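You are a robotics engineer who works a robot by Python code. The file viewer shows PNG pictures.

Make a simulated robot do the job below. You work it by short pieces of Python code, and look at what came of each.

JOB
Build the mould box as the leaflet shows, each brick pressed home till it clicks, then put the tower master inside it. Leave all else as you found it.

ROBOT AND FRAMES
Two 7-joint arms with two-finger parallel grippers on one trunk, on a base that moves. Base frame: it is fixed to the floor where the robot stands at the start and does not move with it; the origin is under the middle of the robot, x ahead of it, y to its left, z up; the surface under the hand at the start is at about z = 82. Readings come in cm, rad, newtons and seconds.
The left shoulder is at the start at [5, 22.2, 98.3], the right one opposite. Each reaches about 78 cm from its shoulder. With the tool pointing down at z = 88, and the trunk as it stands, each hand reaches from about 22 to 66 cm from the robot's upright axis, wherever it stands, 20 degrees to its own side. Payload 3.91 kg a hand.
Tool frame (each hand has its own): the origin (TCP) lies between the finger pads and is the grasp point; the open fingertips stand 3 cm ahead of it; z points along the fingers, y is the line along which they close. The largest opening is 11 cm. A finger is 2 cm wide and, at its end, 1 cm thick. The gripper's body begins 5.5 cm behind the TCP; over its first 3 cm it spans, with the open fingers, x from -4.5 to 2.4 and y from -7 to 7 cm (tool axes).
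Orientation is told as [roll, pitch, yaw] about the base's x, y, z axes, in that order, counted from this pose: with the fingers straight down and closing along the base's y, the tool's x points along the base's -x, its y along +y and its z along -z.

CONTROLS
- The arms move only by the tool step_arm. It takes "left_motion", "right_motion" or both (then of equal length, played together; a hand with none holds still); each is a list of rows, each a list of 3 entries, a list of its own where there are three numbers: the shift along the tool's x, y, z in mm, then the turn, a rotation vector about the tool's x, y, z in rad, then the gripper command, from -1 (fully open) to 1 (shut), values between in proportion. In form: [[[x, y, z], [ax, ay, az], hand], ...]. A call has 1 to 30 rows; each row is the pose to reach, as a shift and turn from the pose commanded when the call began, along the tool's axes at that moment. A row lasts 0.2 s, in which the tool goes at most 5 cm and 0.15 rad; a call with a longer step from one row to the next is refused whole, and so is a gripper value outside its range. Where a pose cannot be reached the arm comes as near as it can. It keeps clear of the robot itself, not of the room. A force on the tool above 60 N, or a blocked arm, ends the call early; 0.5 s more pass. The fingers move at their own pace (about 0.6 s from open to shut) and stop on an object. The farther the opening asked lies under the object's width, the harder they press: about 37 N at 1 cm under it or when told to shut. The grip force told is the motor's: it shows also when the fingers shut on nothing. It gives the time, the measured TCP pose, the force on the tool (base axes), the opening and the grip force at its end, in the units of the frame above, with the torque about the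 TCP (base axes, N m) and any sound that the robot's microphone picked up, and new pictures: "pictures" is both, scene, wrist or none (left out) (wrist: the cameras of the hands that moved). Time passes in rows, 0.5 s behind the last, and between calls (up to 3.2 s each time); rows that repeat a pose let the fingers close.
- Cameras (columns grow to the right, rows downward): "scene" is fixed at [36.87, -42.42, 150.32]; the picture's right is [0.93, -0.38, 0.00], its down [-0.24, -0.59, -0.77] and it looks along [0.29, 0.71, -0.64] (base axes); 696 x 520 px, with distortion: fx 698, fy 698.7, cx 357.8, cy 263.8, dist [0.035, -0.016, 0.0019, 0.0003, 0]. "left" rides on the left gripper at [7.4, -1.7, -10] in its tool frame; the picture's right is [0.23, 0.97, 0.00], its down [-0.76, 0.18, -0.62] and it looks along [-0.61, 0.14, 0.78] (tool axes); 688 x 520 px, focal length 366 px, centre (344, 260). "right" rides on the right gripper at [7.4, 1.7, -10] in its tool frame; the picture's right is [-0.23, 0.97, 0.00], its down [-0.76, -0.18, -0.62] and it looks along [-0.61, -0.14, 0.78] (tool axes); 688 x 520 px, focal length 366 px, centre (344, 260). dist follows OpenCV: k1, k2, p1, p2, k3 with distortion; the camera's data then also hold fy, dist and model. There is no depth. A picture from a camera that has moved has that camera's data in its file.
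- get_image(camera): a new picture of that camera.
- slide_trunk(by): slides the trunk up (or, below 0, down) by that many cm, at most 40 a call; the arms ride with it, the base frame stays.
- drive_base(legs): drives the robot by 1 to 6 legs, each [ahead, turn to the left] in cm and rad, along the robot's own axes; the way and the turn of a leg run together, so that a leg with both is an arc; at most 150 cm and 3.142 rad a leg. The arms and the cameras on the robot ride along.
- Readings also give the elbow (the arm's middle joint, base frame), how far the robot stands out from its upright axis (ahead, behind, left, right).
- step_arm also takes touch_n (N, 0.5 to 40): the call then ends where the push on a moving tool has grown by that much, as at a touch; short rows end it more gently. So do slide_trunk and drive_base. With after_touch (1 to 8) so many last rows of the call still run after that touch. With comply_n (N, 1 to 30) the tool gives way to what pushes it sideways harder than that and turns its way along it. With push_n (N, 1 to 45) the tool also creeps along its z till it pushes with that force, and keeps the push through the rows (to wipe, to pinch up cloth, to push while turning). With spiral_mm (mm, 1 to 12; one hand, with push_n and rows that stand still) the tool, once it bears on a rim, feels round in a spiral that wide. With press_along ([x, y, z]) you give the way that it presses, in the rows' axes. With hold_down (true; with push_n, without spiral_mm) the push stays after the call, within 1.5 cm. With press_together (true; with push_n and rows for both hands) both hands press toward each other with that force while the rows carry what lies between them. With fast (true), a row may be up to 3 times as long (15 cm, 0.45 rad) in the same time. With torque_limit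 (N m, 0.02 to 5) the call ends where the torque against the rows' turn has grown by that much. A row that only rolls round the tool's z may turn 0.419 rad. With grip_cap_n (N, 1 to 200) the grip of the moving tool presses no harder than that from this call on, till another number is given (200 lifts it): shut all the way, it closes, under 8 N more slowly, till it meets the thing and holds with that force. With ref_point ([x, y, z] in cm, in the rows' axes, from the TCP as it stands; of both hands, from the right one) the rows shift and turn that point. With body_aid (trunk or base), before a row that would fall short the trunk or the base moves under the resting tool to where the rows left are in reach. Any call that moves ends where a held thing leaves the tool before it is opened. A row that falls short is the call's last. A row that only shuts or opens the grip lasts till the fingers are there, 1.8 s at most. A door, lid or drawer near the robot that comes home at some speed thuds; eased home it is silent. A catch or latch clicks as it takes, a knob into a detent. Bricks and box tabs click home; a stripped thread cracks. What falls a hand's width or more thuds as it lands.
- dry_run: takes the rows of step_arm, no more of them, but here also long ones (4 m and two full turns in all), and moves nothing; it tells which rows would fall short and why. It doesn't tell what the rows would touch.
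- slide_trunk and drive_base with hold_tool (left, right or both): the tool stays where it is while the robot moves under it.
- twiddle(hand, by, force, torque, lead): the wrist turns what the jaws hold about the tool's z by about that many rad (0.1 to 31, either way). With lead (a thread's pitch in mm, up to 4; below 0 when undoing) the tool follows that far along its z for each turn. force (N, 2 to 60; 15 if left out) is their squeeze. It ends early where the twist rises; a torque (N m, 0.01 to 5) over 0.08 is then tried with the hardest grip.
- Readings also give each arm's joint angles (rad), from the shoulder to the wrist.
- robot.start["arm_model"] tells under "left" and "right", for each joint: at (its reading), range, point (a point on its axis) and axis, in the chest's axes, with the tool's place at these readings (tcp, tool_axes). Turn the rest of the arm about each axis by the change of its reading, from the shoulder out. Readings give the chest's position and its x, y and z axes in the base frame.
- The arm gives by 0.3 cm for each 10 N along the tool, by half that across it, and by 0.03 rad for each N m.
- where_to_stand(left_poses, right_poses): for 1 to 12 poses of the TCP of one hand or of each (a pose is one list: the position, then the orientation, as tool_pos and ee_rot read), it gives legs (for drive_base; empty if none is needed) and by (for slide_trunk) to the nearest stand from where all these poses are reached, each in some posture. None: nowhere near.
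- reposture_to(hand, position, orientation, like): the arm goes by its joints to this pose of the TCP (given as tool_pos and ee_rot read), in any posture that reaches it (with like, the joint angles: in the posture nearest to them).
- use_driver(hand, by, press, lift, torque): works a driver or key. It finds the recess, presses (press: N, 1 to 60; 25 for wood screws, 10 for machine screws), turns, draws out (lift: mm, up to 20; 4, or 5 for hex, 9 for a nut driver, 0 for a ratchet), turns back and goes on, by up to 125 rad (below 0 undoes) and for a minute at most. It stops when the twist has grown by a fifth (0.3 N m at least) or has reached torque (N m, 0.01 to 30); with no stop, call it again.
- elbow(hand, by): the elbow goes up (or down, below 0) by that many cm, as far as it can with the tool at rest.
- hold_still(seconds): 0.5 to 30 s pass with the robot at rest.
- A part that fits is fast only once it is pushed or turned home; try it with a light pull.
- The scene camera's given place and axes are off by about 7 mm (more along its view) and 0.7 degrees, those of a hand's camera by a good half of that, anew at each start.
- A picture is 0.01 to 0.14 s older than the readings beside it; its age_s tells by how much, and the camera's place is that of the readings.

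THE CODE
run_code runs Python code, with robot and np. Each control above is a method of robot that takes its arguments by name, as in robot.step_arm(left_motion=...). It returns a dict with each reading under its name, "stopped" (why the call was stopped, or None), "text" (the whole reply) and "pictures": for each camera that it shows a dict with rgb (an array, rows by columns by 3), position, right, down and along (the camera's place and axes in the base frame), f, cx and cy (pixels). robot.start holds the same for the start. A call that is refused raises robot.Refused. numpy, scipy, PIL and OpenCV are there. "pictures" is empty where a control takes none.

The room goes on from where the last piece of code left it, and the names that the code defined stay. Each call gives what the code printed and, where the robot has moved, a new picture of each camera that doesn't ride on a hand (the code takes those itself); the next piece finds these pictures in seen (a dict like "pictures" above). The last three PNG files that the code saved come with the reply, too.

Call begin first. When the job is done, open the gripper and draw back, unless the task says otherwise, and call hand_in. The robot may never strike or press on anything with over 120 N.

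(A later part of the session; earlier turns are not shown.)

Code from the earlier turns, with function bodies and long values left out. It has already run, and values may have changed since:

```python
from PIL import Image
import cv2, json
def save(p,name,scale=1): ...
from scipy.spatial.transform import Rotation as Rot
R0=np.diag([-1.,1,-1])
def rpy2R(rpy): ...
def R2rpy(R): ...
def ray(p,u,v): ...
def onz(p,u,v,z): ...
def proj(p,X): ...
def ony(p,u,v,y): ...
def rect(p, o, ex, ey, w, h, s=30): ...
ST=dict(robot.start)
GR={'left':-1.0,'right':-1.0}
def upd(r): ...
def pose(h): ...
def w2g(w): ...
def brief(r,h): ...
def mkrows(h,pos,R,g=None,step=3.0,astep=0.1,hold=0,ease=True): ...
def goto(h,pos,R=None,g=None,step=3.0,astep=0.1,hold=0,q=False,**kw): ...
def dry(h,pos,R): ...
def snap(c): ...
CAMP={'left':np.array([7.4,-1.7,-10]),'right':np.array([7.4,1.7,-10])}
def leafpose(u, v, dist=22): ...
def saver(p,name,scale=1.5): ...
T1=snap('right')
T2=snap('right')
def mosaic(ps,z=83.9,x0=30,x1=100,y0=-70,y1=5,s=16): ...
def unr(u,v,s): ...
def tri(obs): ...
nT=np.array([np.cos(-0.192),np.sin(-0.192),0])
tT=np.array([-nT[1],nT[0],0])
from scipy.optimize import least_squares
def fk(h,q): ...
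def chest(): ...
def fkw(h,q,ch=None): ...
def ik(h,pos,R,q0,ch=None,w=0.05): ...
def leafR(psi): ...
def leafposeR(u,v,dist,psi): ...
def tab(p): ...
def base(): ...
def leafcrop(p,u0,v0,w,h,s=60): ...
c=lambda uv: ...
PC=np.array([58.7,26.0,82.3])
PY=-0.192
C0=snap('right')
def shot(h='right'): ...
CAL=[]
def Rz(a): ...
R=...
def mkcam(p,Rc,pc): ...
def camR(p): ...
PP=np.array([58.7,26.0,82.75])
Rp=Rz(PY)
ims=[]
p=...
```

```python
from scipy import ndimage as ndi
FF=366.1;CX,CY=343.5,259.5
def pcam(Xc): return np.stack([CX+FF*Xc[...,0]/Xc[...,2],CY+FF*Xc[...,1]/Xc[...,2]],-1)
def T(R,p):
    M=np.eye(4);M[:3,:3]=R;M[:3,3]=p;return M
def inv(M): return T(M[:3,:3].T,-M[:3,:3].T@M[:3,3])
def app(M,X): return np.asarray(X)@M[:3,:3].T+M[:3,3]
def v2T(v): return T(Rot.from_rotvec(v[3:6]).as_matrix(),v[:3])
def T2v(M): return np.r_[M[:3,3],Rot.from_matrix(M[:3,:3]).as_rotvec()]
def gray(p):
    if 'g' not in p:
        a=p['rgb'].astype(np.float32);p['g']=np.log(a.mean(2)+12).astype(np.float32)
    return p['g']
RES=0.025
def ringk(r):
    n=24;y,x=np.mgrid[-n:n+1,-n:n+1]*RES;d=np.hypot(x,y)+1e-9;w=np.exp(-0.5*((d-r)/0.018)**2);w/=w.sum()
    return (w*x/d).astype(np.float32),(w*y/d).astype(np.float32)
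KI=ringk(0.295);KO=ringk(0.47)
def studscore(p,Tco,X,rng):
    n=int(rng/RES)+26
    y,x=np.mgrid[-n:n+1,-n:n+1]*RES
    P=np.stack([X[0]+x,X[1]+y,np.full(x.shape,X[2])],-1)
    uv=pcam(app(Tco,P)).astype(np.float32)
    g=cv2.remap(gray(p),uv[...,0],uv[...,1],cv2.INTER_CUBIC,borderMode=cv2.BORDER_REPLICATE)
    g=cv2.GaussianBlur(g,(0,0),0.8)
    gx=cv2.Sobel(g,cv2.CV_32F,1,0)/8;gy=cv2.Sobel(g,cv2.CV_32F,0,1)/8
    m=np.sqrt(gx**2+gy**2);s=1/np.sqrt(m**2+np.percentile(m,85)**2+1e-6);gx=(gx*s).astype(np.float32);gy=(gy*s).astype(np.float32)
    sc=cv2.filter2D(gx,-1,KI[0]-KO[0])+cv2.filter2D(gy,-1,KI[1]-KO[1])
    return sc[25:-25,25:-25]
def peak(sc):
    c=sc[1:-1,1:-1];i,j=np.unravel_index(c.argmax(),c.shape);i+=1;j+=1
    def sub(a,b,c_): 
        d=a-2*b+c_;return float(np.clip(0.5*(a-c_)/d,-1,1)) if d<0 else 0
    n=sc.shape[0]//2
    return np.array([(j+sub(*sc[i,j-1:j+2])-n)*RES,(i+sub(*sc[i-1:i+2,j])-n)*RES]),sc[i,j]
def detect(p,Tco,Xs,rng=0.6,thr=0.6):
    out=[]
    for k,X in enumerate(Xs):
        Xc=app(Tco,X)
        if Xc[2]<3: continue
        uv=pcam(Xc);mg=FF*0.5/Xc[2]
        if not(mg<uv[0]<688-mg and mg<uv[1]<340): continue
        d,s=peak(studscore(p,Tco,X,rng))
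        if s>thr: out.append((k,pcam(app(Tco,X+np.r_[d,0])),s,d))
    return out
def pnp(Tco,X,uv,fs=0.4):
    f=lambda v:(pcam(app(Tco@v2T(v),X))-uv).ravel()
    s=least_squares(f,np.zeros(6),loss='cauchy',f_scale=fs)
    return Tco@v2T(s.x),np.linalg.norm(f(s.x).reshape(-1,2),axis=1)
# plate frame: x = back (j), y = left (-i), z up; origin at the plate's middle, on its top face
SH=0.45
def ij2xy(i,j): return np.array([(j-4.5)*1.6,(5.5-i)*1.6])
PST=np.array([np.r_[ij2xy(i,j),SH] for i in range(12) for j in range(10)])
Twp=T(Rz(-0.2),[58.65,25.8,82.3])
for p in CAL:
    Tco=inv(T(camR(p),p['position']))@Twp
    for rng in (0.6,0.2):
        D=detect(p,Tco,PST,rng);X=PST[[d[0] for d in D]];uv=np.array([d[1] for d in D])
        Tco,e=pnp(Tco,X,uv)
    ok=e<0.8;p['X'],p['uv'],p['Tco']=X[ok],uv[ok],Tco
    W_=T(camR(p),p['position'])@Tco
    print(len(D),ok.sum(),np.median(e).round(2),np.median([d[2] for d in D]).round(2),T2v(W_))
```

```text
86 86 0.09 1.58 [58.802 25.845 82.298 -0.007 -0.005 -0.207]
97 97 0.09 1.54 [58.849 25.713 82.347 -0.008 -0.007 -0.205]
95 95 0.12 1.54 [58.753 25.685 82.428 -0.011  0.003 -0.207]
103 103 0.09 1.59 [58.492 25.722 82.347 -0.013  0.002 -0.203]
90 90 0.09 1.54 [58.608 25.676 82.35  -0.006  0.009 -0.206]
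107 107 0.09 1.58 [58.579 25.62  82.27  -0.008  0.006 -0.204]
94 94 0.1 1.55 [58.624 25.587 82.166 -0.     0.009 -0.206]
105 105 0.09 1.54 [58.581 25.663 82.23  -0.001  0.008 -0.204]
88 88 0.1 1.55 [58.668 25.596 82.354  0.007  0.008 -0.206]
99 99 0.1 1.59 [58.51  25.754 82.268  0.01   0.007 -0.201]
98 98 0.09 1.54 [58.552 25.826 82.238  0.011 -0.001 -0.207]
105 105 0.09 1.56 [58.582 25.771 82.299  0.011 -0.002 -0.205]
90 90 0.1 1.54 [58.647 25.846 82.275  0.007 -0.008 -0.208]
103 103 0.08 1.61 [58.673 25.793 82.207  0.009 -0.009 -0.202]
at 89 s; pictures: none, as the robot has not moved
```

```python
# nominal mount
Rn=Rot.from_matrix(np.array([p['tR'].T@camR(p) for p in CAL])).mean().as_matrix()
Tn=T(Rn,CAMP['right'])
def toolT(p,wts=(1,1,0.6)):
    A=T(p['tR'],p['tp']);B=T(camR(p),p['position'])@inv(Tn);f=fkw('right',p['q'],p['ch']);C=T(f[1],f[0])
    w=np.array(wts,float);w/=w.sum()
    return T(Rot.from_matrix([A[:3,:3],B[:3,:3],C[:3,:3]]).mean(w+1e-9).as_matrix(),w[0]*A[:3,3]+w[1]*B[:3,3]+w[2]*C[:3,3])
for wts in [(1,0,0),(0,1,0),(0,0,1),(1,1,0),(1,1,0.6)]:
    TT=[toolT(p,wts) for p in CAL]
    def f(v):
        M=Tn@v2T(v[:6]);P=Twp@v2T(v[6:12]);o=[]
        for p,Tt in zip(CAL,TT):
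            e=T2v(inv(Tt)@P@inv(p['Tco'])@inv(M));o.append(np.r_[e[:3],e[3:]*30])
        return np.concatenate(o)
    s=least_squares(f,np.zeros(12));e=f(s.x).reshape(-1,6)
    print(wts,'rms',e[:,:3].std(0),e[:,3:].std(0)/30*1000,'mount',(Tn@v2T(s.x[:6]))[:3,3],s.x[3:6]*1000,'plate',T2v(Twp@v2T(s.x[6:])))
Ttc=Tn@v2T(s.x[:6]);Twp=Twp@v2T(s.x[6:])
rr=cv2.calibrateCamera([np.c_[p['X'][:,:2],np.zeros(len(p['X']))].astype(np.float32) for p in CAL],[p['uv'].astype(np.float32) for p in CAL],(688,520),np.array([[FF,0,CX],[0,FF,CY],[0,0,1]]),np.zeros(5),flags=cv2.CALIB_USE_INTRINSIC_GUESS|cv2.CALIB_FIX_ASPECT_RATIO|cv2.CALIB_ZERO_TANGENT_DIST|cv2.CALIB_FIX_K2|cv2.CALIB_FIX_K3)
print(rr[0],rr[1],rr[2])
```

```text
(1, 0, 0) rms [0.038 0.05  0.047] [0.858 1.277 0.897] mount [  7.577   1.657 -10.234] [-5.464  9.142  2.594] plate [58.605 25.743 82.567  0.    -0.    -0.202]
(0, 1, 0) rms [0.055 0.072 0.061] [1.    1.352 1.02 ] mount [  7.614   1.601 -10.143] [-5.628 10.327  0.611] plate [58.646 25.735 82.467 -0.    -0.    -0.2  ]
(0, 0, 1) rms [0.054 0.064 0.039] [0.996 1.382 0.88 ] mount [  7.564   1.704 -10.255] [-5.618 10.492  0.808] plate [58.652 25.732 82.57   0.    -0.001 -0.201]
(1, 1, 0) rms [0.03  0.043 0.037] [0.817 1.145 0.655] mount [  7.596   1.629 -10.188] [-5.546  9.735  1.602] plate [58.626 25.739 82.517  0.    -0.    -0.201]
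(1, 1, 0.6) rms [0.022 0.041 0.029] [0.69 1.09 0.5 ] mount [  7.588   1.647 -10.204] [-5.563  9.91   1.418] plate [58.632 25.737 82.529  0.    -0.    -0.201]
0.12431581398983955 [[365.939   0.    343.473]
 [  0.    365.939 258.89 ]
 [  0.      0.      1.   ]] [0.001 0.    0.    0.    0.   ]
at 89 s; pictures: none, as the robot has not moved
```

```python
def camT(p):
    return (toolT(p) if 'tp' in p else T(camR(p),p['position'])@inv(Tn))@Ttc
BH=1.92
def bstuds(L): return np.array([[(a-(L-1)/2)*1.6,b,BH+SH] for a in range(L) for b in(-0.8,0.8)])
def bedges(L):
    x,y=L*0.8-0.01,1.59;c=[(-x,-y),(x,-y),(x,y),(-x,y)];E=[]
    for k in range(4):
        a,b=c[k],c[(k+1)%4];E+=[((*a,0),(*b,0)),((*a,BH),(*b,BH)),((*a,0),(*a,BH))]
    return np.array(E,float)
def view(p,objs=(),box=None,scale=2,pts=()):
    # picture turned upright, with wire frames; objs: (Tco,L,colour)
    im=cv2.resize(p['rgb'],None,fx=scale,fy=scale,interpolation=cv2.INTER_CUBIC)
    P=lambda uv:tuple(int(v) for v in np.round(((uv+0.5)*scale-0.5)*16))
    for Tco,L,col in objs:
        for a,b in bedges(L): cv2.line(im,P(pcam(app(Tco,a))),P(pcam(app(Tco,b))),col,1,cv2.LINE_AA,4)
        for X in bstuds(L): cv2.circle(im,P(pcam(app(Tco,X))),24,col,-1,cv2.LINE_AA,4)
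    for uv,col in pts: cv2.circle(im,P(np.array(uv)),24,col,-1,cv2.LINE_AA,4)
    if box is not None: im=im[int(box[1]*scale):int(box[3]*scale),int(box[0]*scale):int(box[2]*scale)]
    return np.ascontiguousarray(im[::-1,::-1])
def flatfit(ps,L,v0,rngs=(0.6,0.3,0.15),zsig=0.15,thr=0.6,verbose=False):
    # v: x,y,z(bottom),yaw
    v=np.array(v0,float);Xs=bstuds(L);Tcw=[inv(camT(p)) for p in ps];z0=v[2]
    M=lambda v:T(Rz(v[3]),v[:3])
    for rng in rngs:
        Ds=[detect(p,C@M(v),Xs,rng,thr) for p,C in zip(ps,Tcw)]
        def f(u): return np.concatenate([(pcam(app(C@M(u),Xs[[d[0] for d in D]]))-np.array([d[1] for d in D])).ravel() for C,D in zip(Tcw,Ds) if D]+[[(u[2]-z0)/zsig*0.2]])
        v=least_squares(f,v,loss='cauchy',f_scale=0.6).x
    e=np.linalg.norm(f(v)[:-1].reshape(-1,2),axis=1)
    return v,len(e),np.median(e),np.median([d[2] for D in Ds for d in D])
def m2w(u,v): return np.array([100-v/16,5-u/16])
# two stud-row ends of each brick, read off the straightened pictures
RAW={'r4a':(T2,4,(311,711),(300,788)),'r4b':(T2,4,(378,785),(426,845)),'r4c':(T1,4,(359,541),(369,617)),'r4d':(T1,4,(887,531),(951,577)),
'r2a':(T1,2,(263,491),(262,517)),'r2b':(T1,2,(1005,449),(997,472)),'b6a':(T1,6,(518,451),(478,573)),'b6b':(T2,6,(665,772),(628,897)),
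'b4a':(T1,4,(928,653),(874,711)),'b4b':(T2,4,(879,829),(849,901)),'y4a':(T1,4,(594,580),(560,652)),'y4b':(T1,4,(516,243),(543,317)),
'y3a':(T2,3,(520,778),(565,804)),'y3b':(T1,3,(584,398),(635,409)),'y3c':(T1,3,(413,219),(420,272)),'y3d':(T1,3,(665,272),(655,324)),
'g4a':(T1,4,(718,632),(687,704)),'g4b':(T1,4,(756,478),(801,540)),'g4c':(T2,4,(980,841),(966,919)),'w4a':(T1,4,(380,362),(444,406)),'w4b':(T1,4,(735,355),(804,393)),'w4c':(T2,4,(951,332),(1021,366))}
BR={}
for k,(p,L,a,b) in RAW.items():
    pn=dict(p)
    Twc=camT(p);pc=mkcam(p,Twc[:3,:3],Twc[:3,3]);pc['cx'],pc['cy']=CX,CY
    A,B=[onz(pc,*proj(p,np.r_[m2w(*c),83.9])[0],84.7) for c in(a,b)]
    v0=[*((A+B)/2)[:2],84.7-BH-SH,np.arctan2(A[1]-B[1],A[0]-B[0])]
    v,n,e,s=flatfit([T1,T2],L,v0,thr=0.7)
    BR[k]=dict(L=L,v=v);print(k,v,tab(v),n,round(e,2),round(s,2))
for nm,p in(('a',T1),('b',T2)):
    Image.fromarray(view(p,[(inv(camT(p))@T(Rz(b['v'][3]),b['v'][:3]),b['L'],(0,255,255)) for b in BR.values()],box=(0,0,688,340))).save(nm+'.png')
print('wall',tab(onz(T2,*unr(1070,510,1.6),0)),tab(onz(T2,*unr(1099,508,1.6),0)),tab(onz(T2,*unr(1040,512,1.6),0)))
```

```text
r4a [ 53.18  -13.852  82.386  -0.133] [54.846 -3.449] 8 0.08 1.04
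r4b [ 49.111 -19.845  82.389   0.669] [ 51.996 -10.109] 8 0.07 1.19
r4c [ 63.857 -17.38   82.105   0.149] [66.    -4.875] 10 0.2 0.76
r4d [ 65.336 -51.787  82.252   0.933] [ 74.018 -38.368] 10 0.16 1.22
r2a [ 68.428 -11.2    82.345  -0.019] [69.308  2.063] 4 0.08 1.05
r2b [ 71.171 -56.719  82.352  -0.334] [ 80.686 -42.096] 4 0.1 1.13
b6a [ 68.197 -25.727  81.961  -0.317] [ 71.853 -12.241] 18 0.24 0.93
b6b [ 47.975 -35.034  82.32   -0.285] [ 53.778 -25.235] 12 0.06 1.4
b4a [ 57.521 -50.779  82.035  -0.759] [ 66.154 -38.869] 14 0.33 1.35
b4b [ 46.083 -48.444  82.306  -0.412] [ 54.481 -38.76 ] 8 0.06 1.39
y4a [ 61.52  -30.681  82.054  -0.442] [ 66.244 -18.378] 16 0.31 1.24
y4b [ 82.402 -27.639  82.376   0.375] [ 86.162 -11.407] 8 0.07 1.02
y3a [ 50.582 -28.542  82.373   1.022] [ 55.099 -18.366] 6 0.05 1.29
y3b [ 74.945 -32.652  82.044   1.312] [ 79.798 -17.751] 12 0.23 1.16
y3c [ 84.602 -20.569  82.361   0.137] [86.972 -4.047] 6 0.06 1.08
y3d [ 81.262 -35.77   82.386  -0.192] [ 86.595 -19.606] 6 0.12 1.01
g4a [ 58.359 -38.518  82.047  -0.406] [ 64.636 -26.674] 16 0.34 1.31
g4b [ 68.232 -43.22   82.093   0.603] [ 75.226 -29.405] 16 0.27 1.2
g4c [ 45.197 -54.966  82.392  -0.183] [ 54.855 -45.331] 8 0.08 1.39
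w4a [ 76.098 -20.28   82.126   0.967] [78.57  -5.386] 16 0.2 0.94
w4b [ 76.714 -42.6    82.041   1.061] [ 83.433 -27.179] 16 0.27 1.04
w4c [ 77.899 -56.026  82.255   1.161] [ 87.158 -40.132] 7 0.31 0.95
wall [ 103.245 -144.391] [ 103.547 -151.573] [ 102.952 -137.017]
at 89 s; pictures: a.png, b.png
```

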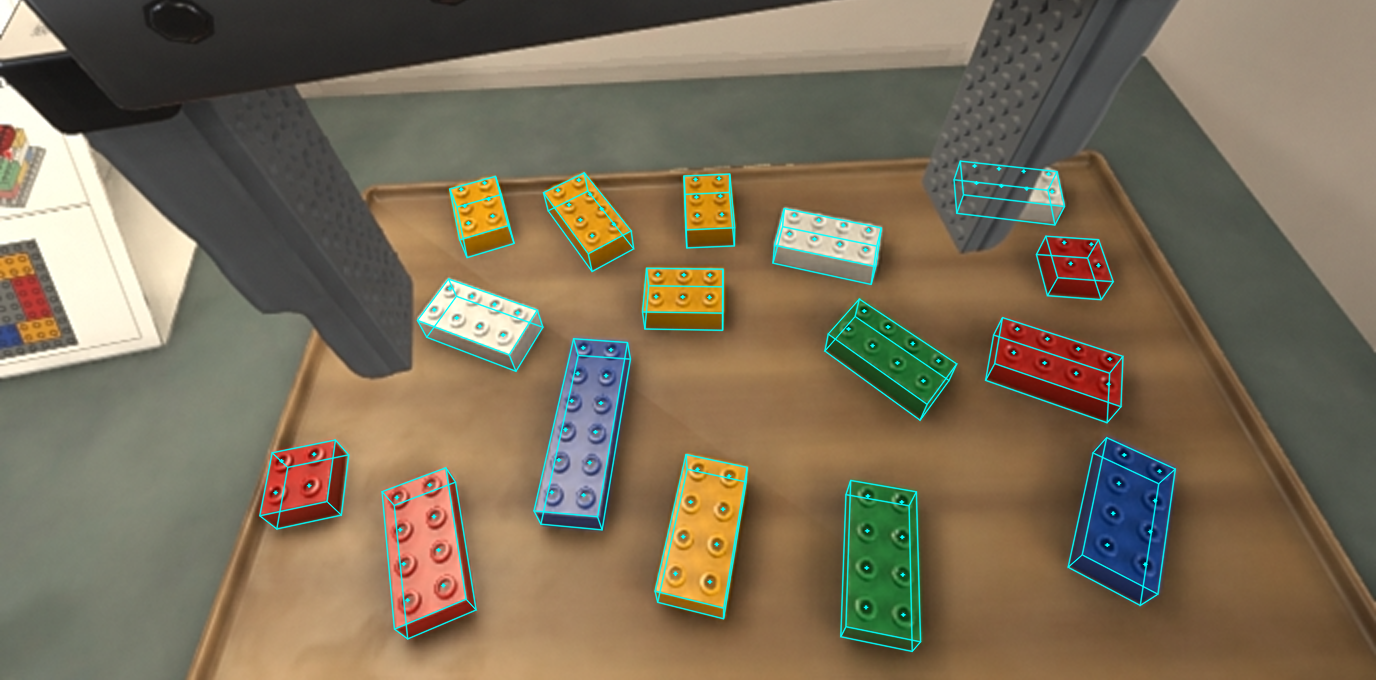

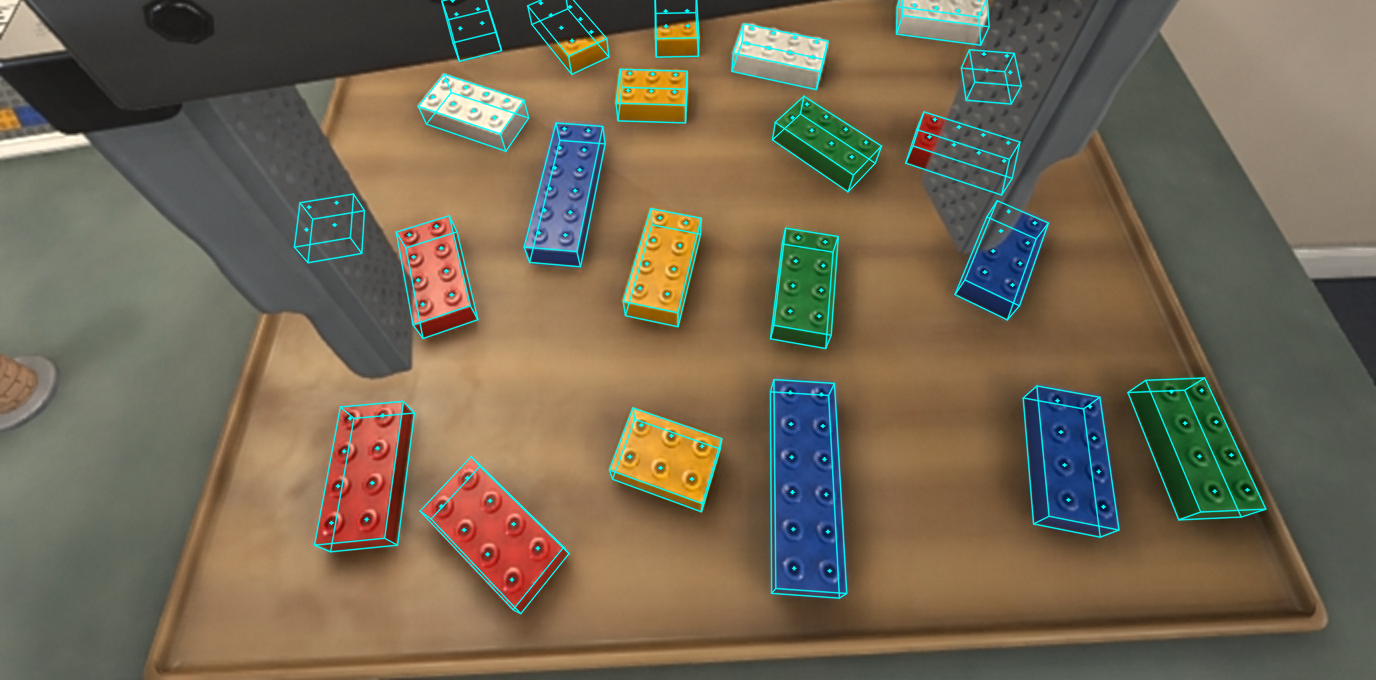

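```python
for b in BR.values(): b['v'][2]=82.35
# name, colour+size, i0,i1,j0,j1, course, grip ('x' across the width, 'l' along the length)
PLAN=[('2a','r4',1,4,7,8,0,'x'),('2b','b6',5,10,7,8,0,'x'),('3a','y4',1,2,3,6,0,'x'),('3b','y4',9,10,3,6,0,'x'),('4a','r4',7,10,1,2,0,'l'),('4b','b6',1,6,1,2,0,'x'),
('5a','w4',1,2,5,8,1,'x'),('5b','w4',9,10,5,8,1,'x'),('5c','g4',3,6,7,8,1,'x'),('5d','r2',7,8,7,8,1,'x'),
('6a','g4',1,2,1,4,1,'x'),('6b','g4',9,10,1,4,1,'x'),('6c','w4',5,8,1,2,1,'x'),('6d','r2',3,4,1,2,1,'x'),
('7a','y3',1,3,7,8,2,'x'),('7b','b4',4,7,7,8,2,'x'),('7c','y3',8,10,7,8,2,'x'),('8a','r4',1,2,3,6,2,'x'),('8b','r4',9,10,3,6,2,'x'),
('9a','y3',1,3,1,2,2,'l'),('9b','y3',8,10,1,2,2,'l'),('9c','b4',4,7,1,2,2,'x')]
SL={}
for n,ty,i0,i1,j0,j1,lay,gm in PLAN:
    c=ij2xy((i0+i1)/2,(j0+j1)/2);L=int(ty[1]);assert (i1-i0+1)*(j1-j0+1)==2*L
    SL[n]=dict(ty=ty,L=L,T=T(Rz(np.pi/2 if j1-j0==1 else 0),[*c,lay*BH]),gm=gm,cells={(i,j) for i in range(i0,i1+1) for j in range(j0,j1+1)},lay=lay)
PLACED=[]
def pcal(p):
    Twc=camT(p);pc=mkcam(p,Twc[:3,:3],Twc[:3,3]);pc['cx'],pc['cy']=CX,CY;return pc
TRAY=np.array([onz(pcal(T2),*unr(128,824,1.6),83.3),onz(pcal(T2),*unr(1050,783,1.6),83.3),onz(pcal(T1),*unr(1095,517,2),83.3),onz(pcal(T1),*unr(372,551,2),83.3)])[:,:2]
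print([tab(c) for c in TRAY])
def segd(P,a,b):
    t=np.clip((P-a)@(b-a)/((b-a)@(b-a)),0,1);return np.linalg.norm(P-a-t[:,None]*(b-a),axis=1)
def clear(k,gm,extra=1.6,flip=0):
    b=BR[k];v=b['v'];w=(3.2 if gm=='x' else b['L']*1.6)+extra;a=v[3]+(0 if gm=='x' else np.pi/2)+flip
    pts=np.array([(x,s*(w/2+y)) for x in np.linspace(-1,1,5) for y in(0,0.6,1.2) for s in(-1,1)])@Rz(a)[:2,:2].T+v[:2]
    best=[(min(segd(pts,TRAY[i],TRAY[(i+1)%4]).min() for i in range(4)),'rim')]
    for k2,b2 in BR.items():
        if k2==k or b2.get('used'): continue
        q=np.abs((pts-b2['v'][:2])@Rz(b2['v'][3])[:2,:2])-[b2['L']*0.8,1.6]
        best.append(((np.linalg.norm(np.maximum(q,0),axis=1)+np.minimum(q.max(1),0)).min(),k2))
    d,n=min(best);return round(float(d),2),n
for k in BR: print(k,clear(k,'x'),clear(k,'l'))
N0=14.3
def drive_to(t):
    (n,t0),e=base();s=t-t0
    if abs(s)<2: return
    legs=[[s,0]]
    if abs(s)>15 and (abs(n-s*e-N0)>0.8 or abs(e)>0.03):
        em=float(np.clip(2*(n-N0)/s-e/2,-0.08,0.08));legs=[[s/2,em-e],[s/2,-em]]
    r=upd(robot.drive_base(legs=[[float(a),float(b)] for a,b in legs]));print('base',base(),r['stopped'],'chest z',ST['chest position'][2]);return r
def tw(n,t,z): return n*nT+t*tT+np.array([0,0,z])
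def yaw_now():
    R=pose('right')[1];return np.arctan2(-R[1,0],-R[0,0])
def wrap(a): return (a+np.pi)%(2*np.pi)-np.pi
def j7_at(pos,yaw):
    # joint 7 at pos for this yaw (wrapped), with the elbow kept about level
    p0,R=pose('right');q=np.array(ST['right_joint angles']);y0=yaw_now();j=q[6];q[6]=0;y=y0+j
    for s in np.linspace(0,1,5)[1:]:
        q,e,el=ik('right',p0+(np.array(pos)-p0)*s,rpy2R([0,0,y]),q);j7=q[6];y=y+j7;q[6]=0
    return y,e    # yaw (unwrapped, from yaw_now) at which joint 7 is 0
def goyaw(pos,yaw,g=None,period=2*np.pi,q=True,**kw):
    p0,_=pose('right');y0=yaw_now();yc,e=j7_at(pos,yaw)
    y1=yc+((yaw-yc+period/2)%period-period/2)
    n=max(1,int(np.ceil(abs(y1-y0)/2.4)))
    for s in np.arange(1,n+1)/n:
        r=goto('right',p0+(np.array(pos)-p0)*s,[0,0,y0+(y1-y0)*s],g=g,astep=0.13,q=q,**kw)
        assert not r['stopped']
    err=np.linalg.norm(pose('right')[0]-pos);ea=Rot.from_matrix(pose('right')[1].T@rpy2R([0,0,y1])).magnitude()
    if err>0.6 or ea>0.03: print('OFF',err,ea,r['text']);raise RuntimeError('off')
    return wrap(y1)
def station(k):
    n,t=tab(BR[k]['v']);return t-(25-(n-36.4-18)*0.55)-5
def carry(z=97):
    t=base()[0][1];return tw(56,t+30,z)
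goto('right',pose('right')[0]+[0,0,3],[0,0,yaw_now()],q=True)
goyaw(carry(),-1.76);print(ST['right_joint angles'],station('r4a'))
```

```text
[array([47.044,  3.792]), array([ 47.282, -47.529]), array([ 90.061, -47.366]), array([89.765,  4.25 ])]
r4a (0.43, 'r4b') (2.37, 'r4c')
r4b (1.51, 'rim') (0.45, 'r4a')
r4c (1.71, 'b6a') (2.75, 'r4a')
r4d (1.62, 'b4a') (1.19, 'g4b')
r2a (0.24, 'rim') (0.4, 'rim')
r2b (1.6, 'rim') (0.71, 'w4c')
b6a (2.04, 'y4a') (1.18, 'y3b')
b6b (0.76, 'y3a') (0.07, 'rim')
b4a (3.85, 'r4d') (0.28, 'r4d')
b4b (1.24, 'g4c') (1.95, 'rim')
y4a (1.55, 'b6a') (3.76, 'y3a')
y4b (0.93, 'rim') (0.04, 'rim')
y3a (2.76, 'r4b') (0.85, 'b6b')
y3b (0.8, 'y3d') (2.16, 'y4b')
y3c (0.75, 'rim') (0.04, 'rim')
y3d (1.25, 'w4b') (0.1, 'rim')
g4a (3.2, 'y4a') (0.86, 'b6b')
g4b (2.84, 'w4b') (1.87, 'r4d')
g4c (0.23, 'rim') (1.14, 'rim')
w4a (2.65, 'y3c') (0.91, 'b6a')
w4b (1.65, 'g4b') (0.73, 'y3d')
w4c (0.05, 'rim') (0.73, 'rim')
[1.258, 1.745, -1.225, 2.147, -1.506, 1.573, 0.424] -33.2041656128515
at 94 s; pictures: scene
```

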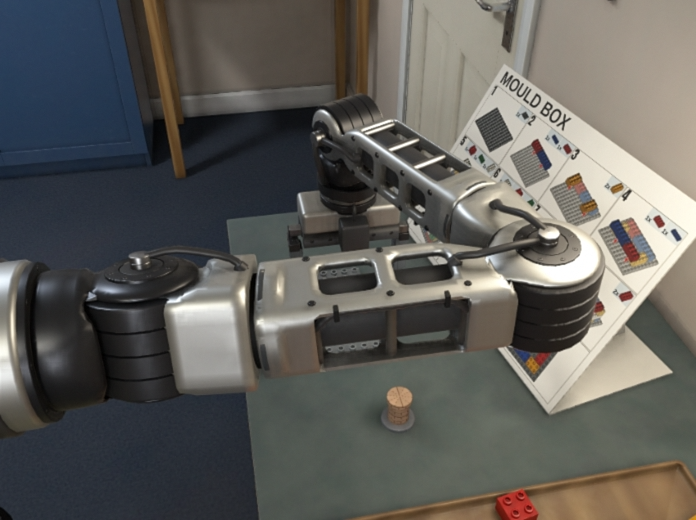

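```python
k='r4c';drive_to(station(k))
v=BR[k]['v']
goyaw([v[0],v[1],96],v[3],g=w2g(4.8),period=np.pi)
r=goto('right',[v[0],v[1],v[2]+3.8+3.5],[0,0,yaw_now()],hold=1);print(r['right_joint angles'],r['right_elbow'])
P=shot();v2,n,e,s=flatfit([P],4,v);print(v2,n,e,s)
Image.fromarray(view(P,[(inv(camT(P))@T(Rz(v2[3]),v2[:3]),4,(0,255,255))],box=(170,0,470,300),scale=3)).save('a.png')
```

```text
base (array([ 14.683, -28.736]), 0.0142) None chest z 113.86
right t 100.2 pos [63.87, -17.39, 89.54] rot [0.001, 0.001, -2.993] F [0.5, 0.3, -0.1] T [0.0, 0.0, -0.02] w 4.82 gf 0.0 stop None ["right joints allow a turn about the tool's z of: [1.745, -4.189]"]
[1.18, 1.981, -1.508, 2.002, -1.553, 1.241, 1.271] [57.7, -43.89, 117.74]
[ 63.597 -17.597  82.453   0.15 ] 8 0.058729735516248174 1.3793638
at 100 s; pictures: scene, a.png
```

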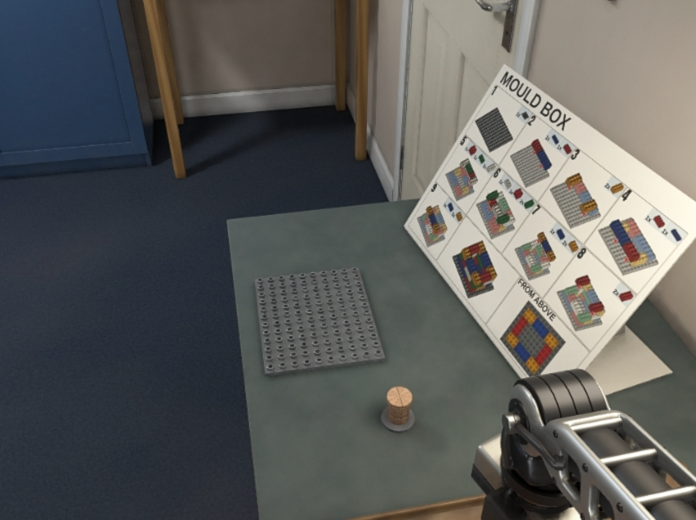

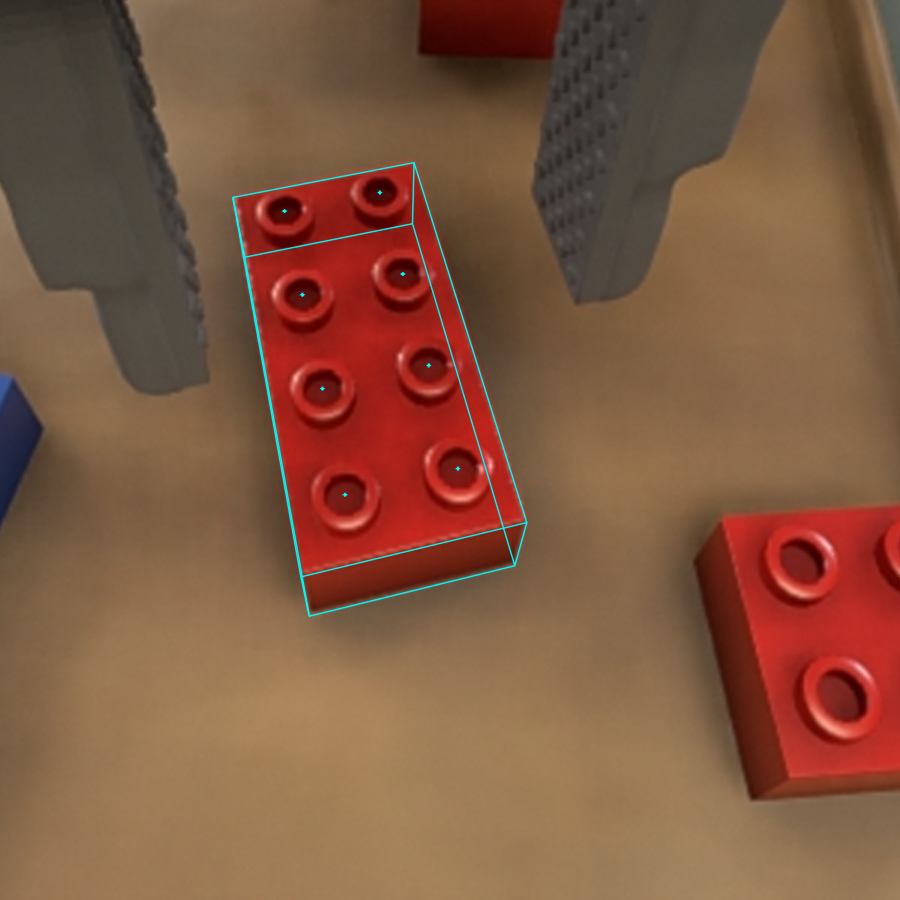

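```python
def unview(u,v,box,s): return np.array([box[2]-(u+0.5)/s-0.5,box[3]-(v+0.5)/s-0.5])
def ontoolz(uv,z):
    d=Ttc[:3,:3]@np.array([(uv[0]-CX)/FF,(uv[1]-CY)/FF,1]);o=Ttc[:3,3];return o+d*(z-o[2])/d[2]
for u,v_ in[(208,382),(578,303),(532,190),(135,392)]: print(ontoolz(unview(u,v_,(170,0,470,300),3),3.0))
def vis_edges(Tco,L,dims=None):
    dx,dy,h=dims or (0.01,0.01,BH)
    x,y=L*0.8-dx,1.6-dy;c=inv(Tco)[:3,3];E=[]
    cs=[(-x,-y),(x,-y),(x,y),(-x,y)];fv=[c[1]<-y-0.5,c[0]>x+0.5,c[1]>y+0.5,c[0]<-x-0.5]
    for k in range(4):
        a,b=cs[k],cs[(k+1)%4];E.append(((*a,BH),(*b,BH),'t%d'%k))
        if fv[k]: E.append(((*a,BH-h),(*b,BH-h),'b%d'%k))
        if fv[k] or fv[k-1]: E.append(((*a,BH-h),(*a,BH),'v%d'%k))
    return E
def edgeobs(p,Tco,L,rng=3.0,occ=None):
    img=np.sqrt(p['rgb'].astype(np.float32)+4);out=[]
    for a,b,nm in vis_edges(Tco,L):
        a,b=np.array(a),np.array(b);ln=np.linalg.norm(b-a);n=max(2,int(ln/0.4))
        for t in (np.arange(n)+0.5)/n:
            X=a+(b-a)*t
            if occ is not None and occ(X): continue
            u=pcam(app(Tco,X));d=pcam(app(Tco,X+(b-a)/ln*0.15))-u;nn=np.array([-d[1],d[0]])/np.linalg.norm(d)
            if not(6<u[0]<682 and 6<u[1]<340): continue
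            ss=np.arange(-rng-1,rng+1.01,0.25);G=(u+ss[None,:,None]*nn+np.linspace(-1,1,7)[:,None,None]*d).astype(np.float32)
            pr=cv2.remap(img,G[...,0],G[...,1],cv2.INTER_CUBIC).mean(0)
            g=np.linalg.norm(ndi.gaussian_filter1d(pr,2,axis=0,order=1,mode='nearest'),axis=1)*4;i=g[3:-3].argmax()+3
            if i in(3,len(ss)-4) or g[i]<0.25: continue
            den=g[i-1]-2*g[i]+g[i+1];o=ss[i]+0.25*0.5*(g[i-1]-g[i+1])/den
            out.append((X,u+o*nn,nn,g[i],nm,o))
    return out
Tco=inv(camT(P))@T(Rz(v2[3]),v2[:3])
EO=edgeobs(P,Tco,4)
for nm in sorted({e[4] for e in EO}):
    o=[e for e in EO if e[4]==nm];print(nm,o[0][0],o[0][2],np.round([e[5] for e in o],2),np.round(np.median([e[3] for e in o]),2))
print(inv(Tco)[:3,3])
```

```text
[0.942 2.493 3.   ]
[ 0.929 -2.559  3.   ]
[-1.004 -2.53   3.   ]
[0.867 3.429 3.   ]
b1 [ 3.19  -1.363  0.   ] [-0.239 -0.971] [-1.22 -1.21 -1.22 -1.23 -1.22 -1.17 -1.19] 3.03
t0 [-2.977 -1.59   1.92 ] [ 0.984 -0.176] [-1.58 -1.56 -1.63 -1.64 -1.62 -1.63 -1.63  0.04 -0.04 -1.52 -1.41 -1.47 -1.45 -0.12 -0.29] 2.25
t1 [ 3.19  -1.363  1.92 ] [-0.234 -0.972] [-0.59 -0.59 -0.55 -0.57 -0.59 -0.58 -0.58] 2.5
t2 [2.977 1.59  1.92 ] [-0.954  0.299] [-0.97 -1.19 -0.98 -1.06 -1.01 -0.92  0.28  0.43  0.39  0.45  0.4  -0.81 -0.54 -0.5  -0.46] 1.78
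t3 [-3.19   1.363  1.92 ] [0.189 0.982] [-0.35 -3.02 -0.24 -0.28 -0.22 -0.21] 2.15
v1 [ 3.19 -1.59  0.24] [-0.978  0.21 ] [0.85 0.92 0.87 1.01] 2.17
v2 [3.19 1.59 0.24] [-0.964 -0.268] [-0.95 -1.   -0.94 -0.9 ] 2.62
[ 7.833 -1.429 17.277]
at 100 s; pictures: none, as the robot has not moved
```

```python
GH=3.8   # TCP above the brick's underside
def grip(g,hold=1,**kw):
    GR['right']=g
    return upd(robot.step_arm(right_motion=[[[0,0,0],[0,0,0],g]]*hold,**kw))
def near_yaw(y,period=np.pi):
    y0=yaw_now();return y0+((y-y0+period/2)%period-period/2)
def gocorr(pos,R,Tt,**kw):
    # like goto, but from a better estimate Tt of the tool's pose
    if np.shape(R)==(3,): R=rpy2R(R)
    p0,R0_=pose('right');M=T(R0_,p0)@inv(Tt)@T(R,pos)
    return goto('right',M[:3,3],M[:3,:3],**kw)
def inhand(p,L,Ttb,rngs=(0.4,0.2,0.12),sig=0.006,thr=0.6):
    Xs=bstuds(L);C=inv(Ttc);v=np.zeros(6);Tc=T(np.eye(3),[0,0,1.2])
    M=lambda v:Ttb@Tc@v2T(v)@inv(Tc)
    for rng in rngs:
        D=detect(p,C@M(v),Xs,rng,thr);X=Xs[[d[0] for d in D]];uv=np.array([d[1] for d in D])
        f=lambda u:np.r_[(pcam(app(C@M(u),X))-uv).ravel(),u[3:]/sig*0.15,u[:3]/0.15*0.15]
        v=least_squares(f,v,loss='cauchy',f_scale=0.5).x
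    e=np.linalg.norm(f(v)[:-6].reshape(-1,2),axis=1)
    return M(v),len(D),np.round(np.median(e),2),np.round([d[2] for d in D],1)
def showT(Ttb): return np.r_[Ttb[:3,3],R2rpy(Ttb[:3,:3].T)*np.array([1,1,1])]
y=near_yaw(v2[3])
r=gocorr([v2[0],v2[1],v2[2]+GH],[0,0,y],toolT(P),step=1.0,hold=1,touch_n=6)
P1=shot();v3,n,e,s=flatfit([P1],4,v2);print(v3,n,e,s)
Ttb=inv(toolT(P1))@T(Rz(near_yaw(v3[3])),v3[:3]);print(showT(Ttb))
```

```text
right t 102.1 pos [63.58, -17.53, 86.11] rot [0.001, 0.001, -2.995] F [0.4, -0.8, -0.6] T [-0.03, 0.0, 0.02] w 4.82 gf 0.0 stop None ["right joints allow a turn about the tool's z of: [1.571, -4.189]"]
[ 63.565 -17.561  82.351   0.151] 8 0.07193428427720408 1.4068305
[-0.005 -0.017  3.796  0.001  0.001 -0.004]
at 102 s; pictures: scene
```

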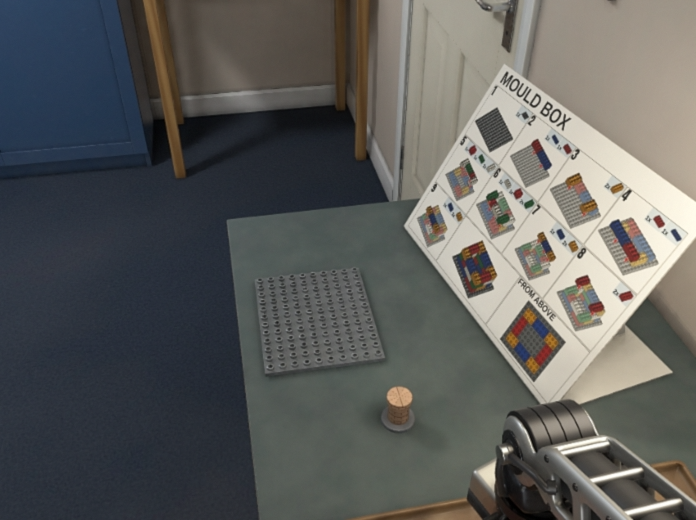

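```python
r=grip(1.0,hold=2);brief(r,'right')
r=goto('right',pose('right')[0]+[0,0,3],step=1.5)
r=goto('right',[*pose('right')[0][:2],96],hold=1)
P2=shot();Tnom=T(R0,[0,0,GH]);Ttb,n,e,s=inhand(P2,4,Tnom);print(showT(Ttb),n,e,s)
Image.fromarray(view(P2,[(inv(Ttc)@Ttb,4,(0,255,255))],box=(170,0,470,300),scale=3)).save('a.png')
```

```text
right t 102.8 pos [63.58, -17.53, 86.1] rot [0.001, 0.001, -2.995] F [1.0, 0.1, -0.3] T [0.01, 0.0, -0.04] w 3.02 gf 36.8 stop None ["right joints allow a turn about the tool's z of: [1.571, -4.189]"]
right t 104.0 pos [63.57, -17.65, 89.28] rot [0.001, 0.001, -2.993] F [-0.3, 0.6, -0.1] T [0.0, 0.02, -0.03] w 3.02 gf 36.9 stop None ["right joints allow a turn about the tool's z of: [1.745, -4.189]"]
right t 105.2 pos [63.53, -17.63, 95.94] rot [0.001, 0.003, -2.993] F [0.2, 0.1, -0.6] T [-0.01, -0.01, -0.03] w 3.02 gf 36.8 stop None ["right joints allow a turn about the tool's z of: [1.745, -4.189]"]
[-0.022 -0.007  3.791  0.002  0.004 -0.003] 8 0.08 [1.4 1.5 1.5 1.4 1.3 1.3 1.2 1.2]
at 105 s; pictures: scene, a.png
```

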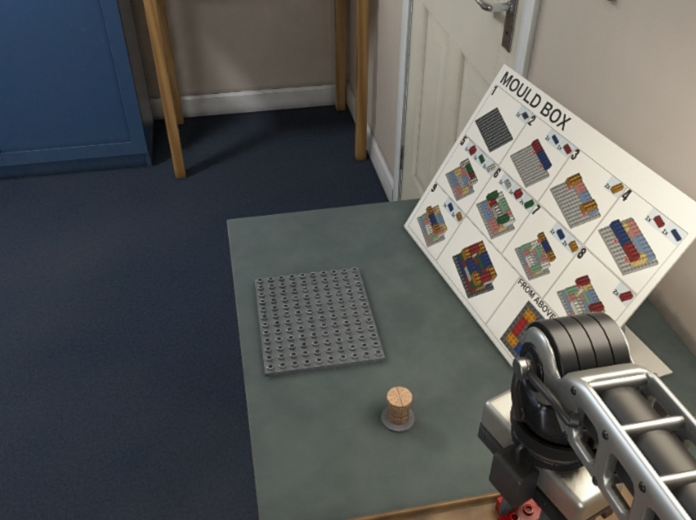

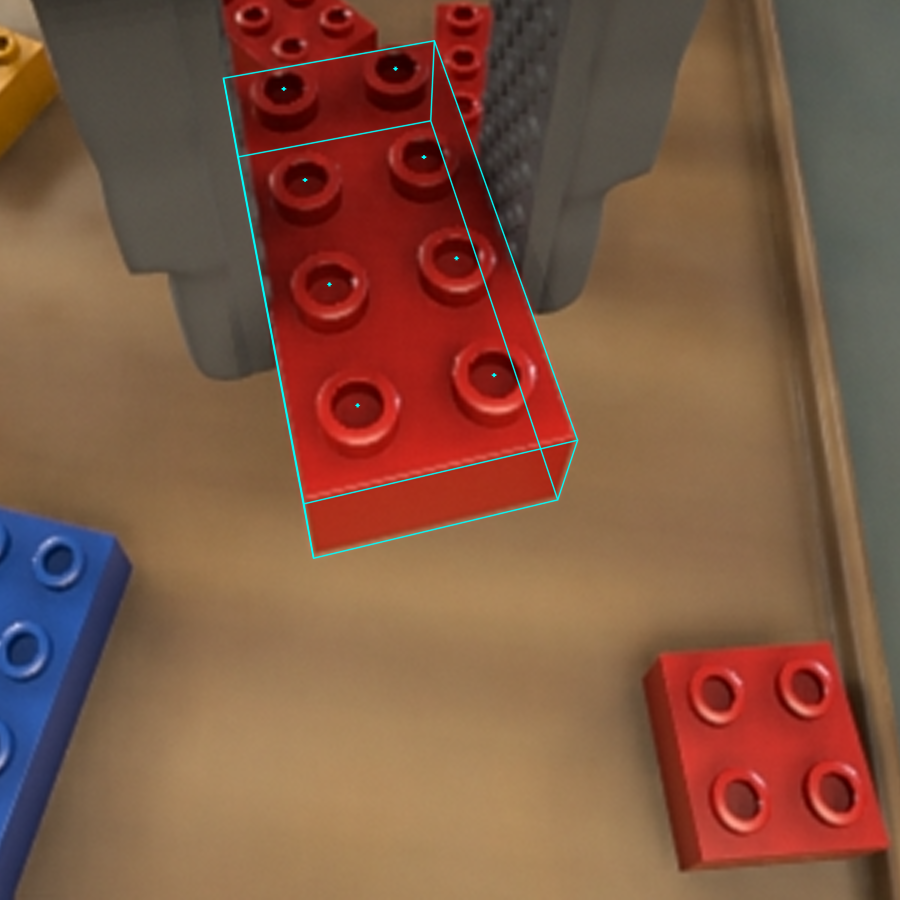

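```python
def hits(o,X,lo,hi):
    d=X-o;d=np.where(np.abs(d)<1e-9,1e-9,d);t1=(np.array(lo)-o)/d;t2=(np.array(hi)-o)/d
    a=np.minimum(t1,t2).max(-1);b=np.maximum(t1,t2).min(-1)
    return (a<b)&(a<0.995)&(b>0)
def topstuds():
    hgt={(i,j):0 for i in range(12) for j in range(10)}
    for n in PLACED:
        for c in SL[n]['cells']: hgt[c]=max(hgt[c],SL[n]['lay']+1)
    return np.array([np.r_[ij2xy(*c),h*BH+SH] for c,h in hgt.items()]),list(hgt.items())
def visible(p,Tcp,Xs,held=None,rad=0.58):
    ring=np.array([[np.cos(a)*rad,np.sin(a)*rad,0.02] for a in np.arange(8)*np.pi/4]);Q=Xs[:,None,:]+ring
    bad=np.zeros(Q.shape[:2],bool);o=inv(Tcp)[:3,3]
    for n in PLACED:
        M=inv(SL[n]['T']);L=SL[n]['L']
        below=(Xs[:,2]<SL[n]['T'][2,3]+BH)[:,None]
        bad|=hits(app(M,o),app(M,Q),[-L*.8,-1.6,0],[L*.8,1.6,BH+0.2])&below
    M=Ttc@Tcp;w=p['w']/2;ot,Qt=app(M,o),app(M,Q)
    bad|=hits(ot,Qt,[-1.1,w,-6],[1.1,w+1.15,3.05])|hits(ot,Qt,[-1.1,-w-1.15,-6],[1.1,-w,3.05])
    bad|=hits(ot,Qt,[-1.1,w,-6],[1.1,w+2.4,1.4])|hits(ot,Qt,[-1.1,-w-2.4,-6],[1.1,-w,1.4])|hits(ot,Qt,[-4.5,-8,-9],[2.5,8,-5.2])
    if held is not None:
        Ttb,L=held;M=inv(Ttb)@M
        bad|=hits(app(M,o),app(M,Q),[-L*.8,-1.6,0],[L*.8,1.6,BH+0.3])
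    return ~bad.any(1)
def locate(p,held=None,rngs=(0.55,0.2),Tcp=None):
    Tcp=inv(camT(p))@Twp if Tcp is None else Tcp
    Xa,_=topstuds()
    for rng in rngs:
        Xs=Xa[visible(p,Tcp,Xa,held)];D=detect(p,Tcp,Xs,rng,0.75)
        X=Xs[[d[0] for d in D]];uv=np.array([d[1] for d in D]);Tcp,e=pnp(Tcp,X,uv,0.3)
    p['pX'],p['puv'],p['pe']=X,uv,e
    return Tcp,len(D),np.round(np.median(e),2)
HELD={}
def measure(slot,pr=True):
    global Twp
    p=shot();L=SL[slot]['L']
    Ttb,nb,eb,sb=inhand(p,L,HELD['nom'])
    Tcp,n,e=locate(p,(Ttb,L))
    Ts=SL[slot]['T'];E=inv(Ts)@inv(Tcp)@inv(Ttc)@Ttb
    if E[0,0]<0: Ts=Ts@T(Rz(np.pi),[0,0,0]);E=inv(Ts)@inv(Tcp)@inv(Ttc)@Ttb
    m=dict(p=p,Ttb=Ttb,Tcp=Tcp,Ts=Ts,E=E,e=T2v(E),nb=nb,n=n,W=camT(p)@Tcp,slot=slot)
    if pr: print('err',m['e'],'| hand',T2v(inv(HELD['nom'])@Ttb),nb,eb,sb.min(),'| plate',T2v(m['W'])[[0,1,2,5]],n,e)
    return m
def relrow(D,t=1.0,g=None): return [list(map(float,D[:3,3]*10*t)),list(map(float,Rot.from_matrix(D[:3,:3]).as_rotvec()*t)),GR['right'] if g is None else g]
def delta(m,h,off=(0,0)): return m['Ttb']@inv(m['E'])@T(np.eye(3),[*off,h])@inv(m['Ttb'])
def servo(m,h,off=(0,0),**kw):
    D=delta(m,h,off);n=max(1,int(np.ceil(np.linalg.norm(D[:3,3])/1.0)))
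    r=upd(robot.step_arm(right_motion=[relrow(D,t) for t in list(np.arange(1,n+1)/n)+[1,1]],**kw))
    if r['stopped']: brief(r,'right')
    return r
def showm(m,name='a.png',box=(120,0,540,330),scale=2.5):
    p=m['p'];L=SL[m['slot']]['L']
    Image.fromarray(view(p,[(inv(Ttc)@m['Ttb'],L,(0,255,255)),(m['Tcp']@m['Ts'],L,(255,0,255))],box=box,scale=scale,pts=[(u,(0,255,0) if e<0.6 else (255,255,0)) for u,e in zip(p['puv'],p['pe'])])).save(name)
TP=-1.0
def to_slot(slot,yaw,h=3.0):
    goyaw(carry(),yaw);drive_to(TP)
    X=app(Twp,SL[slot]['T'][:3,3])
    goyaw([X[0],X[1],96],yaw)
    return goto('right',[X[0],X[1],X[2]+h+GH],[0,0,yaw],hold=1,q=True)
BR['r4c']['used']=True;HELD['nom']=Tnom
PY=-0.201
r=to_slot('2a',PY-np.pi/2);print(r['right_joint angles'],r['right_elbow'])
m=measure('2a');showm(m)
```

```text
base (array([14.32 , -1.607]), 0.0192) None chest z 113.49
[1.052, 1.292, -1.112, 1.614, -1.712, 1.539, 0.314] [65.54, 0.86, 109.35]
err [ 0.062  0.048  2.769  0.002 -0.01   0.007] | hand [ 0.056 -0.009 -0.007  0.    -0.009  0.005] 8 0.12 1.2 | plate [58.651 25.659 82.538 -0.201] 37 0.09
at 113 s; pictures: scene, a.png
```

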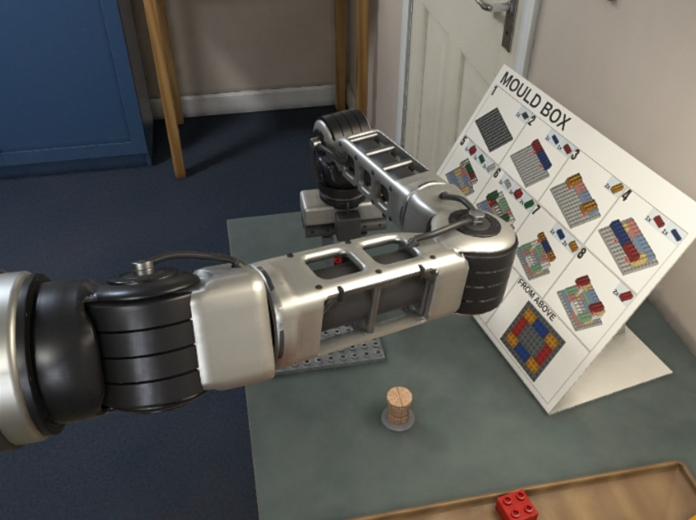

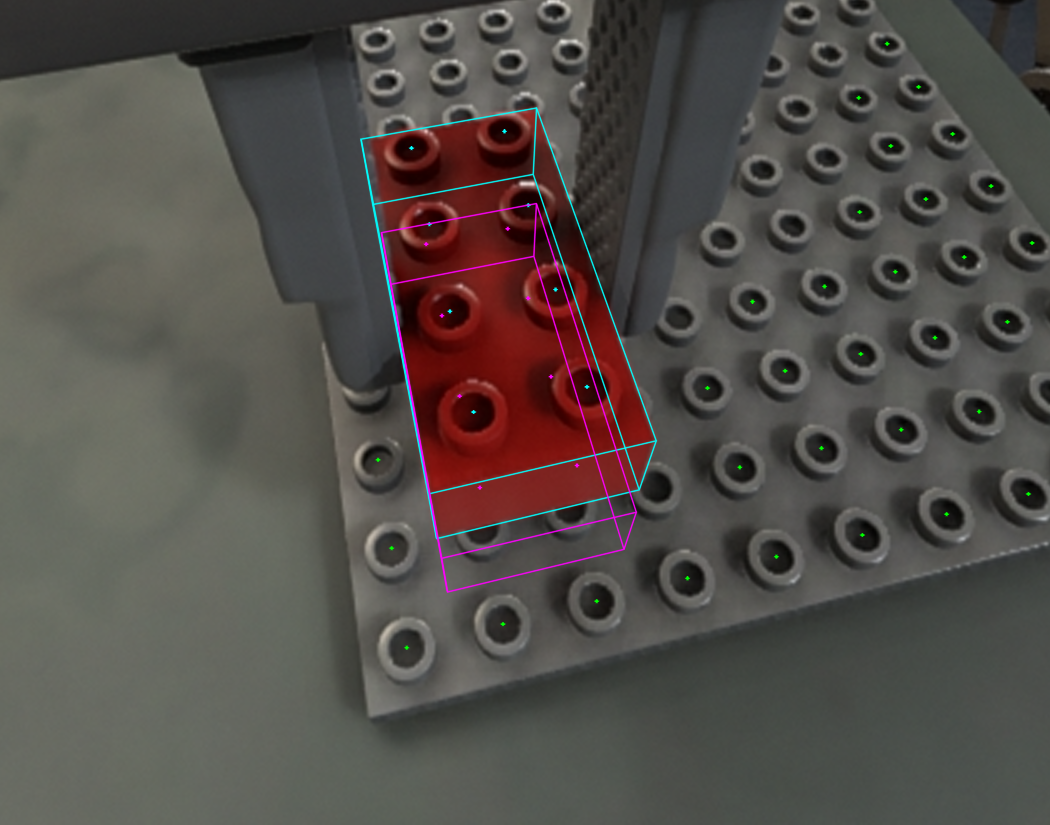

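```python
inhand.__defaults__=((0.4,0.2,0.12),0.0015,0.6)
m=measure('2a')
servo(m,0.9);m=measure('2a')
servo(m,0.65);m=measure('2a')
servo(m,0.65);m=measure('2a')
brief(ST,'right')
```

```text
err [ 0.019  0.052  2.81   0.002 -0.002  0.005] | hand [ 0.013 -0.005  0.034 -0.    -0.001  0.003] 8 0.17 1.2 | plate [58.651 25.659 82.539 -0.201] 37 0.08
err [ 0.075 -0.075  0.993  0.003 -0.002  0.006] | hand [ 0.009 -0.003  0.039 -0.    -0.001  0.003] 8 0.19 1.2 | plate [58.607 25.839 82.511 -0.201] 34 0.07
err [-0.018  0.016  0.681 -0.005 -0.    -0.003] | hand [ 0.01  -0.003  0.038  0.    -0.001  0.003] 8 0.17 1.3 | plate [58.7   25.768 82.487 -0.2  ] 33 0.08
err [-0.023  0.046  0.671  0.005  0.007 -0.003] | hand [ 0.012 -0.003  0.034 -0.    -0.001  0.003] 8 0.17 1.3 | plate [58.689 25.808 82.537 -0.202] 33 0.07
right t 115.7 pos [64.46, 29.62, 87.01] rot [0.007, 0.008, -1.779] F [0.3, 0.7, 0.0] T [0.02, 0.02, 0.04] w 3.02 gf 37.1 stop None ["right joints allow a turn about the tool's z of: [2.618, -3.316]"]
at 116 s; pictures: scene
```

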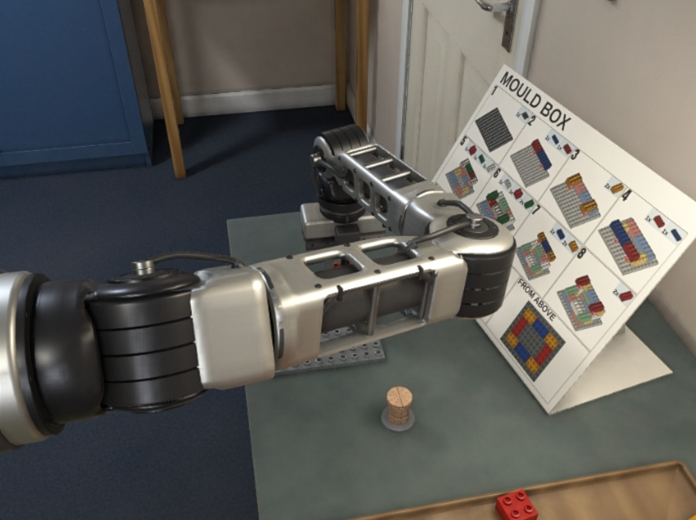

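```python
def down(m,h,n=6,**kw):
    D=delta(m,h)
    r=upd(robot.step_arm(right_motion=[relrow(D,t) for t in np.arange(1,n+1)/n],**kw));brief(r,'right');return r
r=down(m,0.0,touch_n=5)
m=measure('2a');showm(m)
```

```text
right t 117.5 pos [64.14, 29.65, 86.66] rot [0.002, -0.001, -1.778] F [0.1, 0.3, -0.7] T [0.06, 0.01, 0.03] w 3.02 gf 36.6 stop stopped in row 6 (right hand): the force on the tool changed by as much as was asked; the commanded pose now lies on the row's line, as far along as the tool got ["right joints allow a turn about the tool's z of: [2.618, -3.316]", "stopped in row 6 (right hand): the force on the tool changed by as much as was asked; the commanded pose now lies on the row's line, as far along as the tool got"]
err [-0.007  0.009  0.362  0.003 -0.001  0.   ] | hand [ 0.01  -0.003  0.038 -0.    -0.001  0.003] 8 0.18 1.3 | plate [58.586 25.797 82.495 -0.204] 34 0.07
at 117 s; pictures: scene, a.png
```

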